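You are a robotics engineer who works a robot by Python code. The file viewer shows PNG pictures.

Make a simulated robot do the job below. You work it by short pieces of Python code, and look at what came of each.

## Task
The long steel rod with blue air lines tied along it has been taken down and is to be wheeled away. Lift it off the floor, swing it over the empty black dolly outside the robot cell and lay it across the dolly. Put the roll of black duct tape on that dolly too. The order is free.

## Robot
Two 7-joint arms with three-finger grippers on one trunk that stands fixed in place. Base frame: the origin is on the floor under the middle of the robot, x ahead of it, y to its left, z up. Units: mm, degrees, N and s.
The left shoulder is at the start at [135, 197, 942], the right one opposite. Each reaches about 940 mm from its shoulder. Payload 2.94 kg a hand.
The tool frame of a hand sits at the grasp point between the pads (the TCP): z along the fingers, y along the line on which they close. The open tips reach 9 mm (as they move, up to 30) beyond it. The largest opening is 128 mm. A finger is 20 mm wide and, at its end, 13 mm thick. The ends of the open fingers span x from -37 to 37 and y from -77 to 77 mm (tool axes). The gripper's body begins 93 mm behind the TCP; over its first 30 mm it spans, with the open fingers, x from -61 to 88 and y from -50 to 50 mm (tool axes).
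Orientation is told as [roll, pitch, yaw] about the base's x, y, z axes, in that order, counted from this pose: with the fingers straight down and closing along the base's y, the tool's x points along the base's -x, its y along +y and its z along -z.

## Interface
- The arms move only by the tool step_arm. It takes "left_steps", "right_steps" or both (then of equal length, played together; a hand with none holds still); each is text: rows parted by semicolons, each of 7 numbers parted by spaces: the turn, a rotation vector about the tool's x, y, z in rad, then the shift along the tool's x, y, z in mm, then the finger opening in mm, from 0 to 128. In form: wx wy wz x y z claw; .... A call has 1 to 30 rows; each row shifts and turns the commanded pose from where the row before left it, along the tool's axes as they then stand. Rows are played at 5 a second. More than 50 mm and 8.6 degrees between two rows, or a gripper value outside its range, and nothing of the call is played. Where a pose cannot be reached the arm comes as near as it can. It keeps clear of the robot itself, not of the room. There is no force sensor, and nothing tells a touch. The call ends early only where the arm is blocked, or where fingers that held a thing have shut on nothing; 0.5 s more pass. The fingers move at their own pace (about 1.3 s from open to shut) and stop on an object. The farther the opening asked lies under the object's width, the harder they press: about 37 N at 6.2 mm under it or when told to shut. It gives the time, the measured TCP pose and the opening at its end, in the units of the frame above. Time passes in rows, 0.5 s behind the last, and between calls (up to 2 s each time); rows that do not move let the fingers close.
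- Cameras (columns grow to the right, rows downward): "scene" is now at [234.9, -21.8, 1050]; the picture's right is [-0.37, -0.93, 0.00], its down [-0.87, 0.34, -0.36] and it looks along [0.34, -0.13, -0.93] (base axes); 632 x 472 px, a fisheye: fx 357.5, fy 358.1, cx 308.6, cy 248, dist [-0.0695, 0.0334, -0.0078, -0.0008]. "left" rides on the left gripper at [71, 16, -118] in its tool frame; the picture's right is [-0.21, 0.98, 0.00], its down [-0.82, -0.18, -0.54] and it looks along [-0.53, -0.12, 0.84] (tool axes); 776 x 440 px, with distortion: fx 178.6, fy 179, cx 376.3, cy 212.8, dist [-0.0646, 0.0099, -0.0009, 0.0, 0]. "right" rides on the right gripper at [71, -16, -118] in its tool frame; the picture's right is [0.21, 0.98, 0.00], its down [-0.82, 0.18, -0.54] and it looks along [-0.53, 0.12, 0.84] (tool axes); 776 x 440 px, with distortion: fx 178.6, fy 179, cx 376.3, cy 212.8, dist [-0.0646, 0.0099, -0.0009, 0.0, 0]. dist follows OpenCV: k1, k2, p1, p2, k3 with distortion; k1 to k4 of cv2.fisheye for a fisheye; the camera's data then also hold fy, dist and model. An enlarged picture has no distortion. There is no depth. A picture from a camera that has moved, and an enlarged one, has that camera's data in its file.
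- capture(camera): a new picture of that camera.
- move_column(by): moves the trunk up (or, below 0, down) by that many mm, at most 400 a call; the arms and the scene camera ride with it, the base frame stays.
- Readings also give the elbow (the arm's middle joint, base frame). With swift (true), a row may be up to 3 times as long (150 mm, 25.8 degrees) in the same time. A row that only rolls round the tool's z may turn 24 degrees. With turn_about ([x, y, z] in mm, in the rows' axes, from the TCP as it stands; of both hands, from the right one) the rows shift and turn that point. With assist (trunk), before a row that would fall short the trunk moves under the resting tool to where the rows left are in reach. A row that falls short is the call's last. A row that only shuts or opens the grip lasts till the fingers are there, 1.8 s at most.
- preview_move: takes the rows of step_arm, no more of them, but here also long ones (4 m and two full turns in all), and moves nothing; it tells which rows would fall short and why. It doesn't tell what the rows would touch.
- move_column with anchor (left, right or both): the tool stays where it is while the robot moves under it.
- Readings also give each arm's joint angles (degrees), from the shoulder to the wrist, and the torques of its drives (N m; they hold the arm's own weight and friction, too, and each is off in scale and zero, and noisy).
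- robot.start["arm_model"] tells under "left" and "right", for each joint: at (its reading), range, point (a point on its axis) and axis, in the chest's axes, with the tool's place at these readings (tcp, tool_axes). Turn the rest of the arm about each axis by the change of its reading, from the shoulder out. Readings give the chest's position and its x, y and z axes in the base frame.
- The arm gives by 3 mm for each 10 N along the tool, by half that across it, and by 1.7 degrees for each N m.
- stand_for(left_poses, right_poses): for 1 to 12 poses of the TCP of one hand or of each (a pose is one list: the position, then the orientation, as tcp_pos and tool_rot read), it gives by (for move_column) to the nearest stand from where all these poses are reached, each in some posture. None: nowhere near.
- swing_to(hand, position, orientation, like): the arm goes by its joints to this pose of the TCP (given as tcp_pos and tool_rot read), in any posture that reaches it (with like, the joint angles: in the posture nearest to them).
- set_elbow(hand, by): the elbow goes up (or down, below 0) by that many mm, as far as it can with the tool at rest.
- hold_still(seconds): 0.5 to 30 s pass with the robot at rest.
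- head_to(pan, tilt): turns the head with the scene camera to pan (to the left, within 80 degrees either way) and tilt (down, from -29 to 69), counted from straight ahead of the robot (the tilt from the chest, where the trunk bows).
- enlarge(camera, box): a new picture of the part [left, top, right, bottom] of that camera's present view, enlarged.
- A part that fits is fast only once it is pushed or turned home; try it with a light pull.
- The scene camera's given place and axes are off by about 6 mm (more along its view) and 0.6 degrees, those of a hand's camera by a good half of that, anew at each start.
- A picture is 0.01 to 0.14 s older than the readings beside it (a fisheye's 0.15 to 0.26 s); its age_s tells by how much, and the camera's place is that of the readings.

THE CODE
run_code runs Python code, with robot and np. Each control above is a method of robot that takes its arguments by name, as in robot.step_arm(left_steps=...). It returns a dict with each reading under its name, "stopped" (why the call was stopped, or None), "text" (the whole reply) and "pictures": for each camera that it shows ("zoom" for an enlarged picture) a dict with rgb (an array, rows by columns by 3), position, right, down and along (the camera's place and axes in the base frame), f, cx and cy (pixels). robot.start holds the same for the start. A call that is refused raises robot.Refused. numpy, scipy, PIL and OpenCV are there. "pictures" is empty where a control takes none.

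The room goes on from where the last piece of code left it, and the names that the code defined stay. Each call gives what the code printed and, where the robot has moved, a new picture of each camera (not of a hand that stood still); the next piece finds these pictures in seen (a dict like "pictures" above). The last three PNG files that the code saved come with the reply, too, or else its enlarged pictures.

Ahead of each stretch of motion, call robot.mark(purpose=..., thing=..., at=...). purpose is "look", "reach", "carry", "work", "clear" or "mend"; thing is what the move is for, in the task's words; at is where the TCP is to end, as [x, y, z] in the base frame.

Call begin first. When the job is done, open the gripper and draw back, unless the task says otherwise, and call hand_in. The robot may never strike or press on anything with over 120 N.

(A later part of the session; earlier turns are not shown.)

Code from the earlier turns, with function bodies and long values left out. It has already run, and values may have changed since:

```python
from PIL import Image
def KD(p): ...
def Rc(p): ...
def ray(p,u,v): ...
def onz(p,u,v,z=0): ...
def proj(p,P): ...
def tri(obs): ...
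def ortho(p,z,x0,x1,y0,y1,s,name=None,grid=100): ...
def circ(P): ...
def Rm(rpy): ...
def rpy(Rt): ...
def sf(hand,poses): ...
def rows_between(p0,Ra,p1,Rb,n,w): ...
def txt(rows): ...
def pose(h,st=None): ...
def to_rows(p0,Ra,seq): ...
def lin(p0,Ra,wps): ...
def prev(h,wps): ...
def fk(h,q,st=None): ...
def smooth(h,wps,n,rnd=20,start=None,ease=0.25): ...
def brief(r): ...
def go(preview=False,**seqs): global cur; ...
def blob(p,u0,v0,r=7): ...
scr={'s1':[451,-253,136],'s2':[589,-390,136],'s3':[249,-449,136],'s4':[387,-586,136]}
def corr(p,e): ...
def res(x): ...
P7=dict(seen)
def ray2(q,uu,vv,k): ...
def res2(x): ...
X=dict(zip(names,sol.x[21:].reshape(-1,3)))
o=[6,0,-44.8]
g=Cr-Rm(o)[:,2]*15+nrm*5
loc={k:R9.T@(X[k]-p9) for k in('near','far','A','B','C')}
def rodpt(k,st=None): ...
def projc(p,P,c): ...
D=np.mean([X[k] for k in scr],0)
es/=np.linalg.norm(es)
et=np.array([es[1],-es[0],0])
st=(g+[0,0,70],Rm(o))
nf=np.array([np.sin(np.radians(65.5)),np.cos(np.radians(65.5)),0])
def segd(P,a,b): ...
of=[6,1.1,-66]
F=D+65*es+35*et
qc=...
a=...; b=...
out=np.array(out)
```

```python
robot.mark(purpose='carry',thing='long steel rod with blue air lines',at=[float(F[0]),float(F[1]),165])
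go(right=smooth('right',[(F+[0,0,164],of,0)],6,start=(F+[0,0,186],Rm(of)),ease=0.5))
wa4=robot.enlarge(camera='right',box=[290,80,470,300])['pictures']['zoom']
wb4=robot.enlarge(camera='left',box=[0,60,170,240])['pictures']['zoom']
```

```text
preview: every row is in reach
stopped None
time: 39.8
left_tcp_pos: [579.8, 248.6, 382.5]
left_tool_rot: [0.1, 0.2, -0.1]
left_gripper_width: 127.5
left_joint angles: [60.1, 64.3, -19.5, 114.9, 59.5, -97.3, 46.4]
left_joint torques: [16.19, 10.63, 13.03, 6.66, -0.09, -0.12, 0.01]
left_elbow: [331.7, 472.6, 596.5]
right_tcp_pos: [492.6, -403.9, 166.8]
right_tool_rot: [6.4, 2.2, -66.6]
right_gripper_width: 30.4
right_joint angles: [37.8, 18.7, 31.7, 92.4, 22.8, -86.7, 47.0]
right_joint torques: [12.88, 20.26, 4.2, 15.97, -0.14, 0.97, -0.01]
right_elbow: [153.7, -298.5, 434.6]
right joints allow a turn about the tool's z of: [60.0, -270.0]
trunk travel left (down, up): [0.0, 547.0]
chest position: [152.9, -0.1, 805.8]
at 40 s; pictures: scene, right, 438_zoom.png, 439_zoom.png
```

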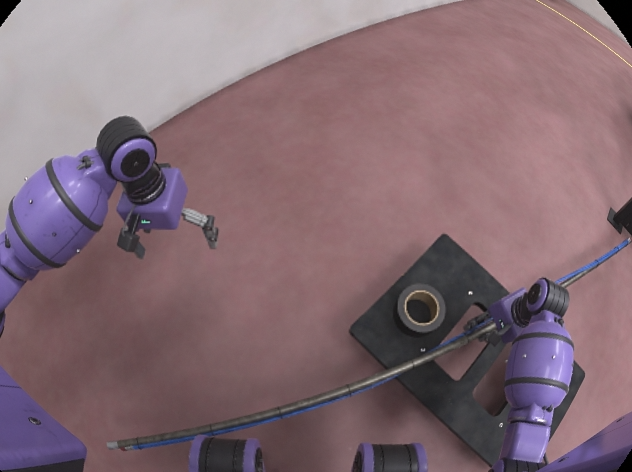

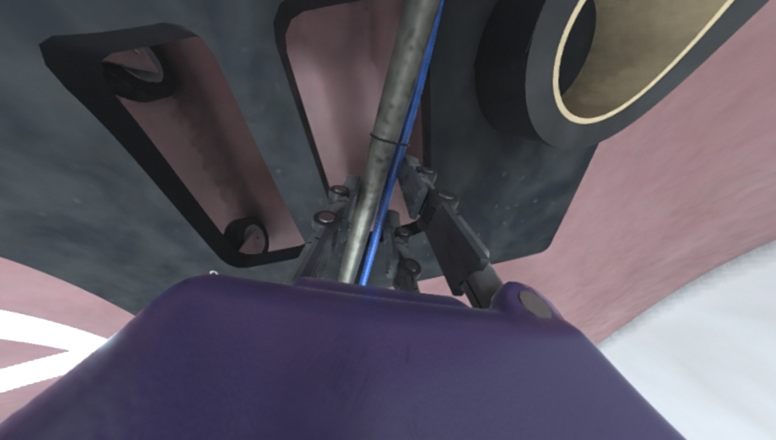

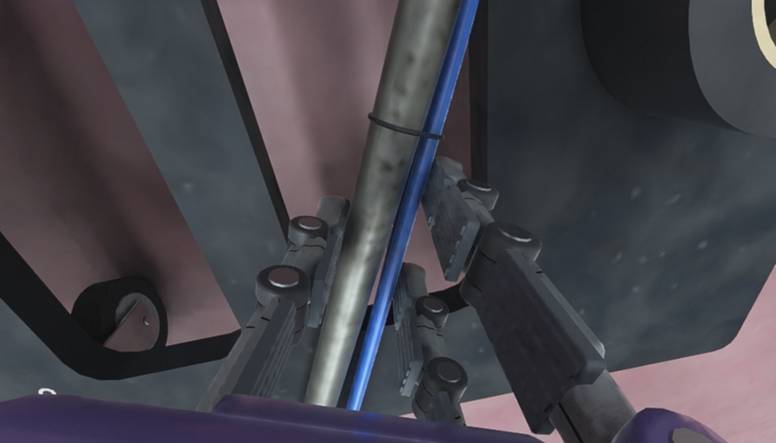

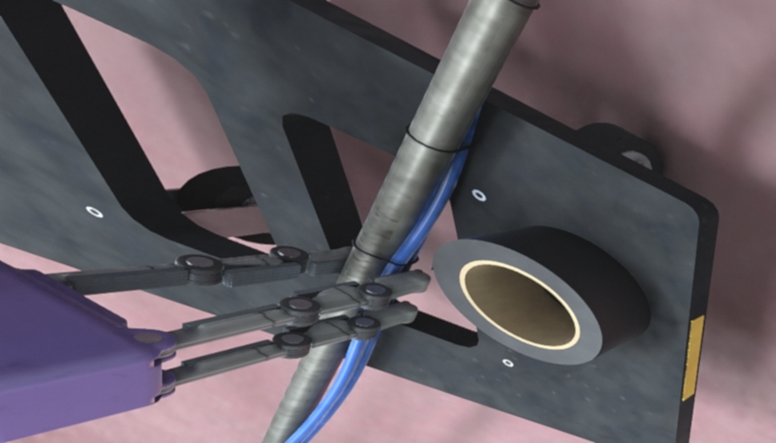

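```python
P10=dict(seen)
robot.mark(purpose='clear',thing='long steel rod with blue air lines',at=[440,-400,370])
o2=[6.2,2.1,-66.4];p2=F+[0.5,-0.5,163.5]
cur=robot.step_arm(right_steps=txt(to_rows(F+[0,0,164],Rm(of),[(p2,Rm(o2),0),(p2,Rm(o2),37),(p2,Rm(o2),46),(p2,Rm(o2),72)])));brief(cur)
wa5=robot.enlarge(camera='right',box=[290,80,470,300])['pictures']['zoom']
wb5=robot.enlarge(camera='left',box=[0,60,170,240])['pictures']['zoom']
```

```text
stopped None
time: 42.1
left_tcp_pos: [580.2, 249.1, 383.1]
left_tool_rot: [0.1, 0.1, -0.1]
left_gripper_width: 127.5
left_joint angles: [60.1, 64.3, -19.5, 114.9, 59.5, -97.3, 46.4]
left_joint torques: [16.17, 10.8, 13.24, 6.75, -0.08, -0.1, 0.02]
left_elbow: [331.7, 472.6, 596.5]
right_tcp_pos: [493.0, -404.5, 165.8]
right_tool_rot: [6.3, 2.6, -66.6]
right_gripper_width: 71.4
right_joint angles: [38.2, 19.0, 31.8, 91.6, 23.0, -86.7, 46.9]
right_joint torques: [7.76, 15.75, 2.8, 10.28, 0.08, 0.14, 0.06]
right_elbow: [159.9, -304.5, 433.6]
right joints allow a turn about the tool's z of: [70.0, -270.0]
trunk travel left (down, up): [0.0, 547.0]
chest position: [152.1, 0.5, 804.8]
at 42 s; pictures: scene, right, 442_zoom.png, 443_zoom.png
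```

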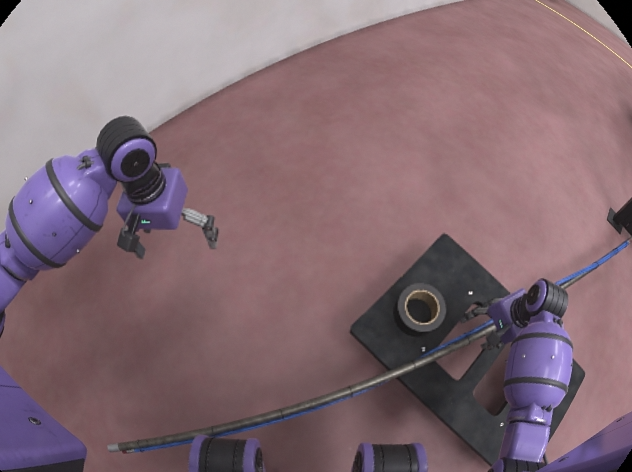

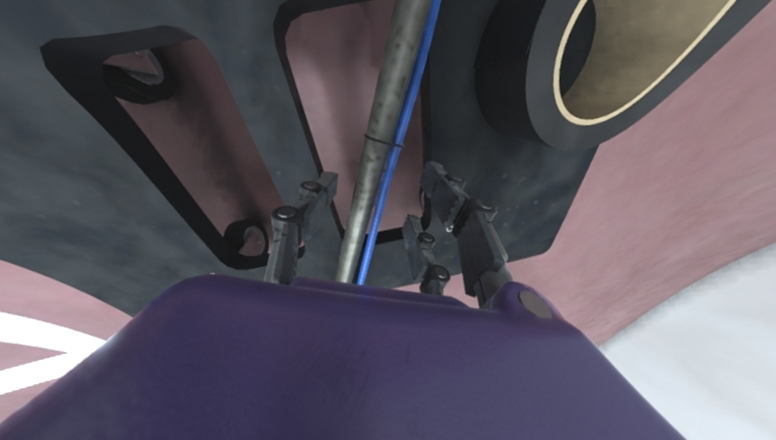

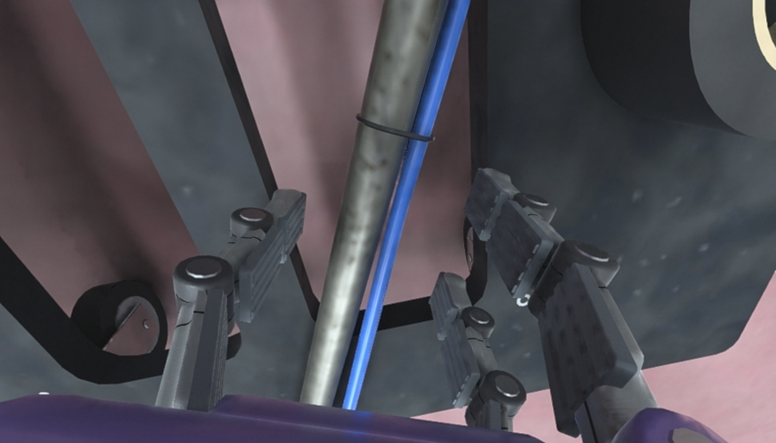

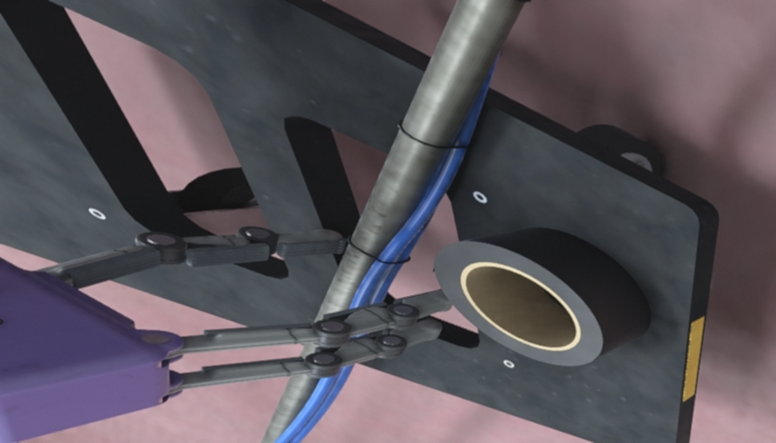

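```python
def bluex(p):
    im=p['rgb'].astype(int);m=(im[...,2]>im[...,0]+60)&(im[...,1]>im[...,0]+15);return [round(float(np.nonzero(m[r-10:r+10])[1].mean()),1) for r in (50,200,350)]
bx=[bluex(wa5)]
for i in range(3): bx.append(bluex(robot.enlarge(camera='right',box=[290,80,470,300])['pictures']['zoom']))
cur=robot.hold_still(seconds=1)
bx.append(bluex(robot.enlarge(camera='right',box=[290,80,470,300])['pictures']['zoom']));print(bx)
if np.ptp(np.array(bx),axis=0).max()<8:
    robot.mark(purpose='clear',thing='long steel rod with blue air lines',at=[470,-410,350])
    q=smooth('right',[([490,-405,215],[5,1.5,-66],72),([470,-410,350],[0,0,-60],128)],9,rnd=10,start=(p2,Rm(o2)))
    rows=txt(to_rows(p2,Rm(o2),q));pv=robot.preview_move(right_steps=rows)['text'];print(pv)
    if 'fall short' not in pv: cur=robot.step_arm(right_steps=rows);brief(cur)
    f1=robot.enlarge(camera='scene',box=[330,220,632,472])['pictures']['zoom'];Image.fromarray(f1['rgb']).save('f1.png')
```

```text
[[446.9, 401.8, 363.2], [446.8, 401.8, 363.2], [446.8, 401.8, 363.2], [446.8, 401.8, 363.2], [446.3, 401.3, 363.0]]
every row is in reach
stopped None
time: 45.4
left_tcp_pos: [580.2, 248.9, 382.9]
left_tool_rot: [0.1, 0.2, -0.1]
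left_gripper_width: 127.5
left_joint angles: [60.1, 64.3, -19.4, 115.0, 59.6, -97.3, 46.4]
left_joint torques: [16.5, 10.99, 13.34, 7.04, -0.05, -0.18, 0.06]
left_elbow: [331.7, 472.6, 596.5]
right_tcp_pos: [468.5, -410.1, 350.2]
right_tool_rot: [0.1, 0.1, -60.1]
right_gripper_width: 127.9
right_joint angles: [32.1, 35.4, 28.9, 118.8, 37.5, -112.7, 61.9]
right_joint torques: [7.22, 18.35, 6.11, 9.04, 0.21, 0.07, 0.0]
right_elbow: [150.0, -402.6, 479.2]
right joints allow a turn about the tool's z of: [110.0, -270.0]
trunk travel left (down, up): [0.0, 547.0]
chest position: [152.6, 1.3, 804.4]
at 45 s; pictures: scene, right, f1.png
```

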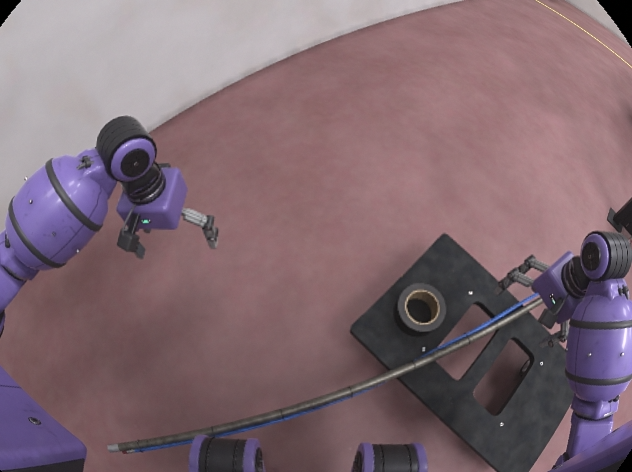

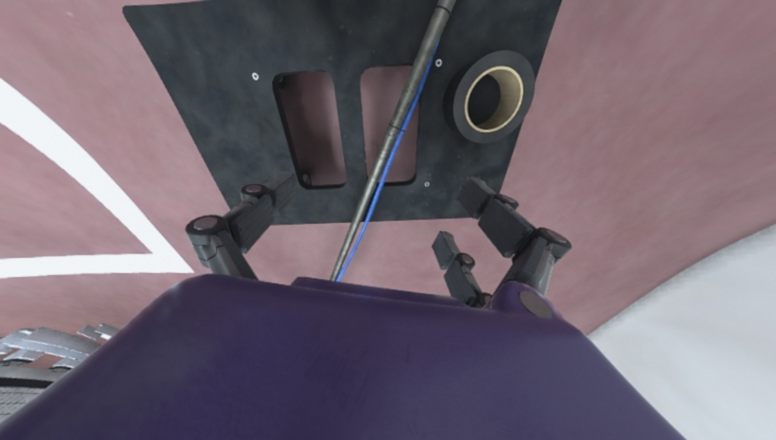

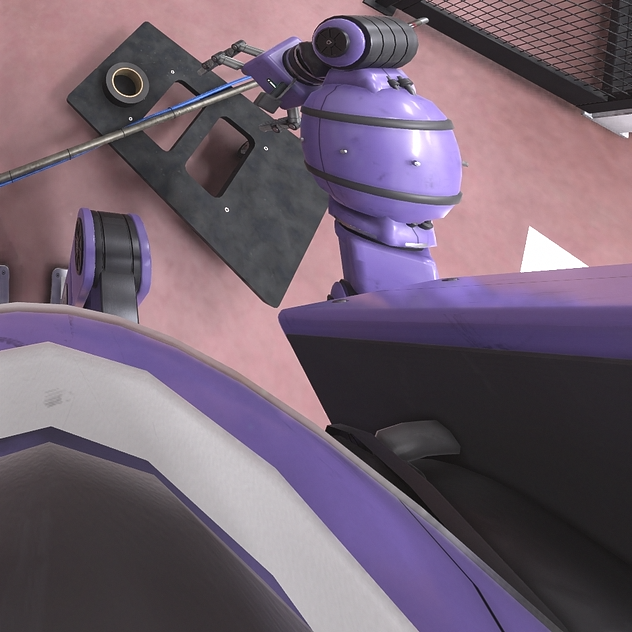

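```python
b0=robot.enlarge(camera='right',box=[290,60,470,270])['pictures']['zoom']
cur=robot.hold_still(seconds=3)
b1=robot.enlarge(camera='right',box=[290,60,470,270])['pictures']['zoom'];print(bluex(b0),bluex(b1))
f2=robot.enlarge(camera='left',box=[40,200,190,310])['pictures']['zoom'];Image.fromarray(f2['rgb']).save('f2.png')
ps=robot.capture(camera='scene')['pictures']['scene']
for uu,vv in((423,349),(470,293),(541,363)): print(onz(*blob(ps,uu,vv,4),135)-onz(*blob(P7['scene'],uu,vv,4),135))
ortho(ps,145,0,1100,-1400,600,1.6,'f3.png');
print([ (z,onz(f1,428,20,z),proj(f2,onz(f1,428,20,z))) for z in (10,60,110,160)])
```

```text
[477.7, 414.9, 357.4] [477.0, 414.4, 357.0]
[ 0.6 -1.7  0. ]
[ 0.3 -1.8  0. ]
[ 0.2 -2.7 -0. ]
[(10, array([  875.7, -1428.9,    10. ]), array([[155.2, 326.6]])), (60, array([  843.1, -1347.9,    60. ]), array([[100.5, 339.6]])), (110, array([  810.5, -1266.9,   110. ]), array([[ 34.5, 355.4]])), (160, array([  777.9, -1185.9,   160. ]), array([[-46.6, 374.7]]))]
at 48 s; pictures: scene, f2.png, f3.png
```

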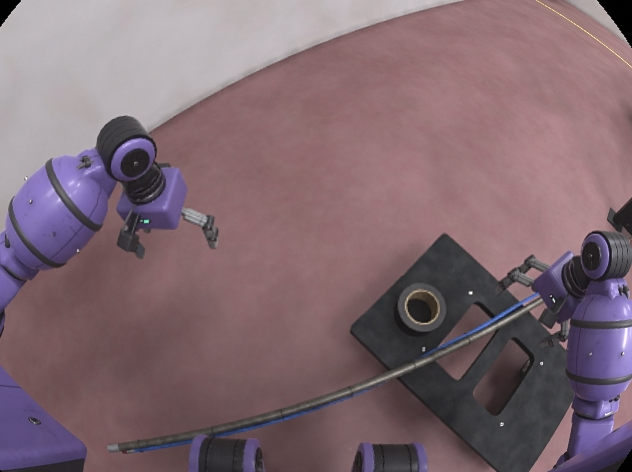

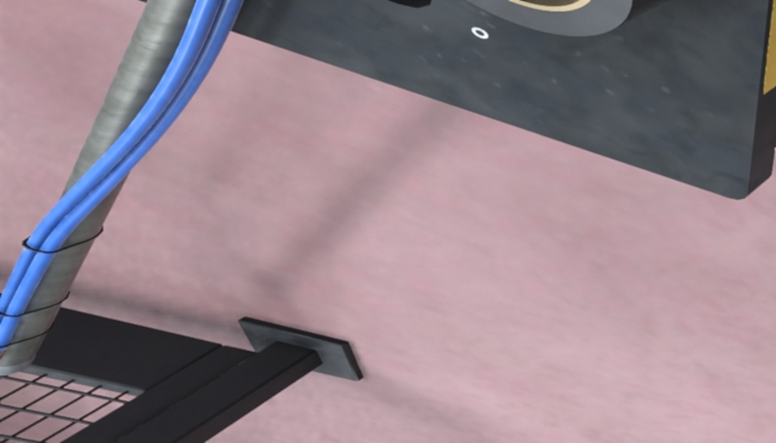

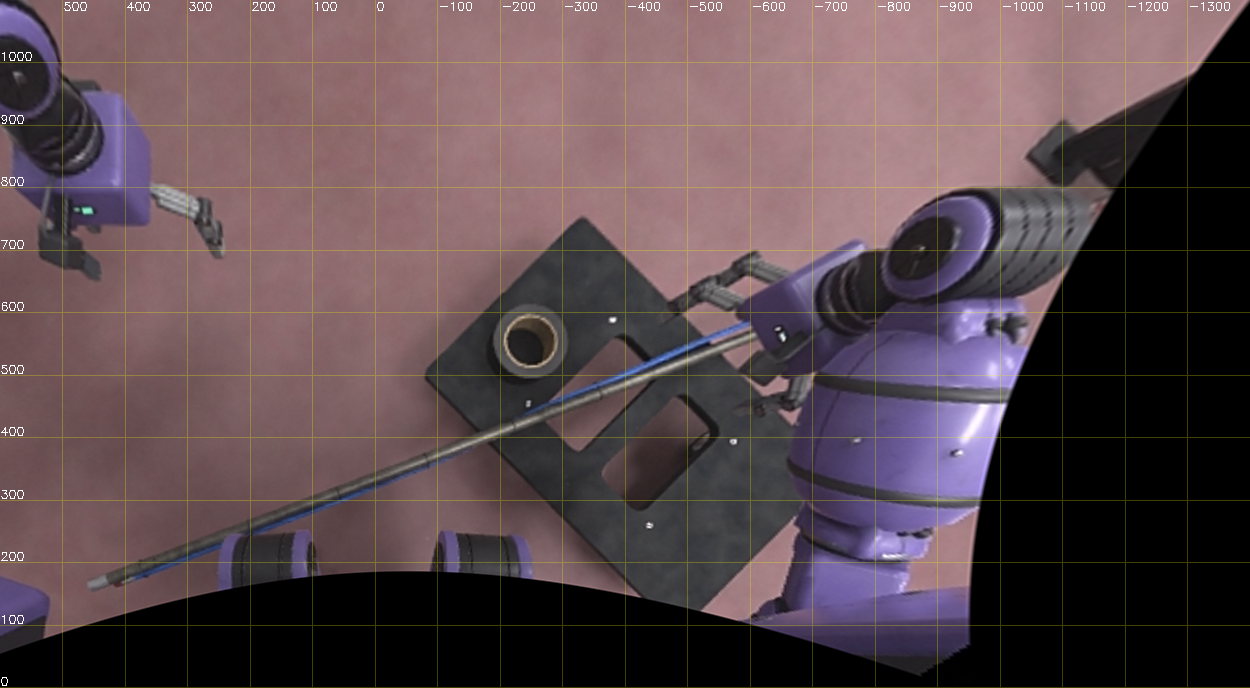

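```python
c0=robot.enlarge(camera='right',box=[370,40,470,140])['pictures']['zoom']
cur=robot.hold_still(seconds=10)
c1=robot.enlarge(camera='right',box=[370,40,470,140])['pictures']['zoom']
b2=robot.enlarge(camera='right',box=[290,60,470,270])['pictures']['zoom'];print(bluex(b1),bluex(b2))
Image.fromarray(np.vstack([c0['rgb'],c1['rgb']])).save('f4.png')
```

```text
[477.0, 414.4, 357.0] [477.0, 414.4, 357.0]
at 58 s; pictures: scene, f4.png
```

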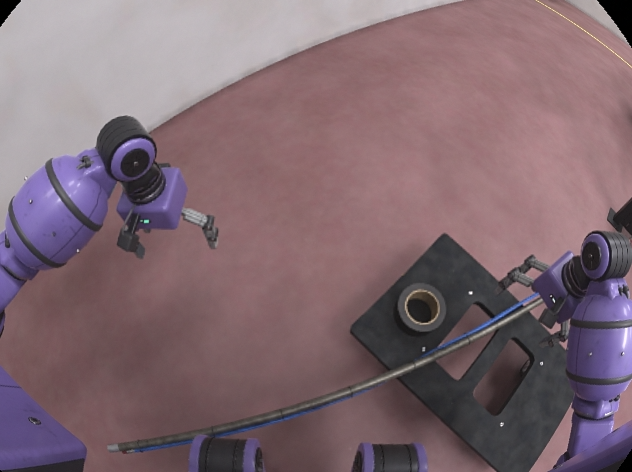

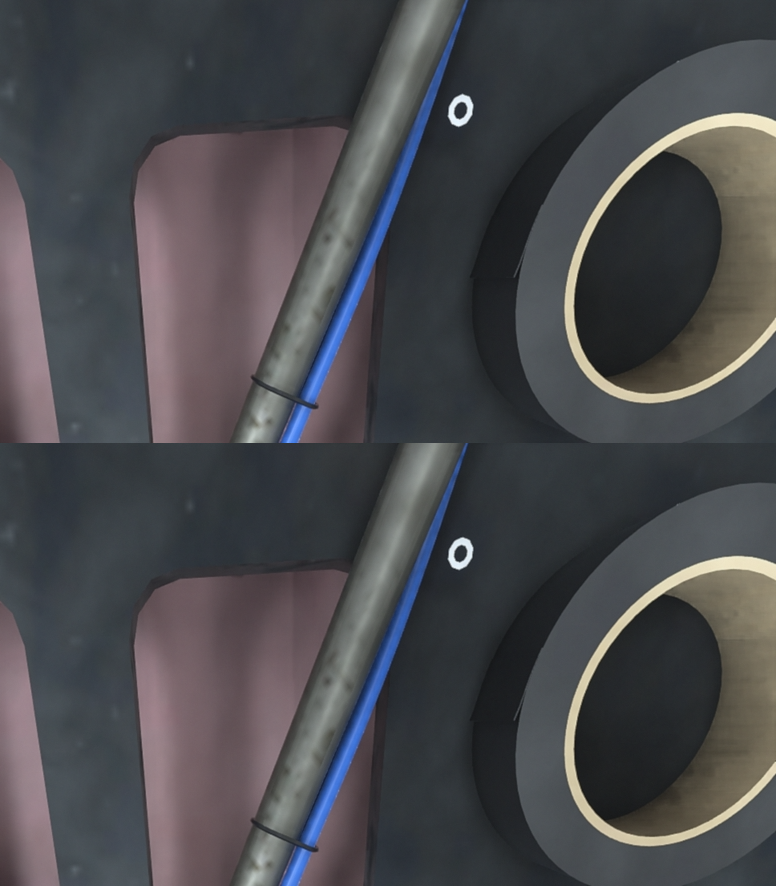

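Request:
hand_in()

```text
Handed in.
```

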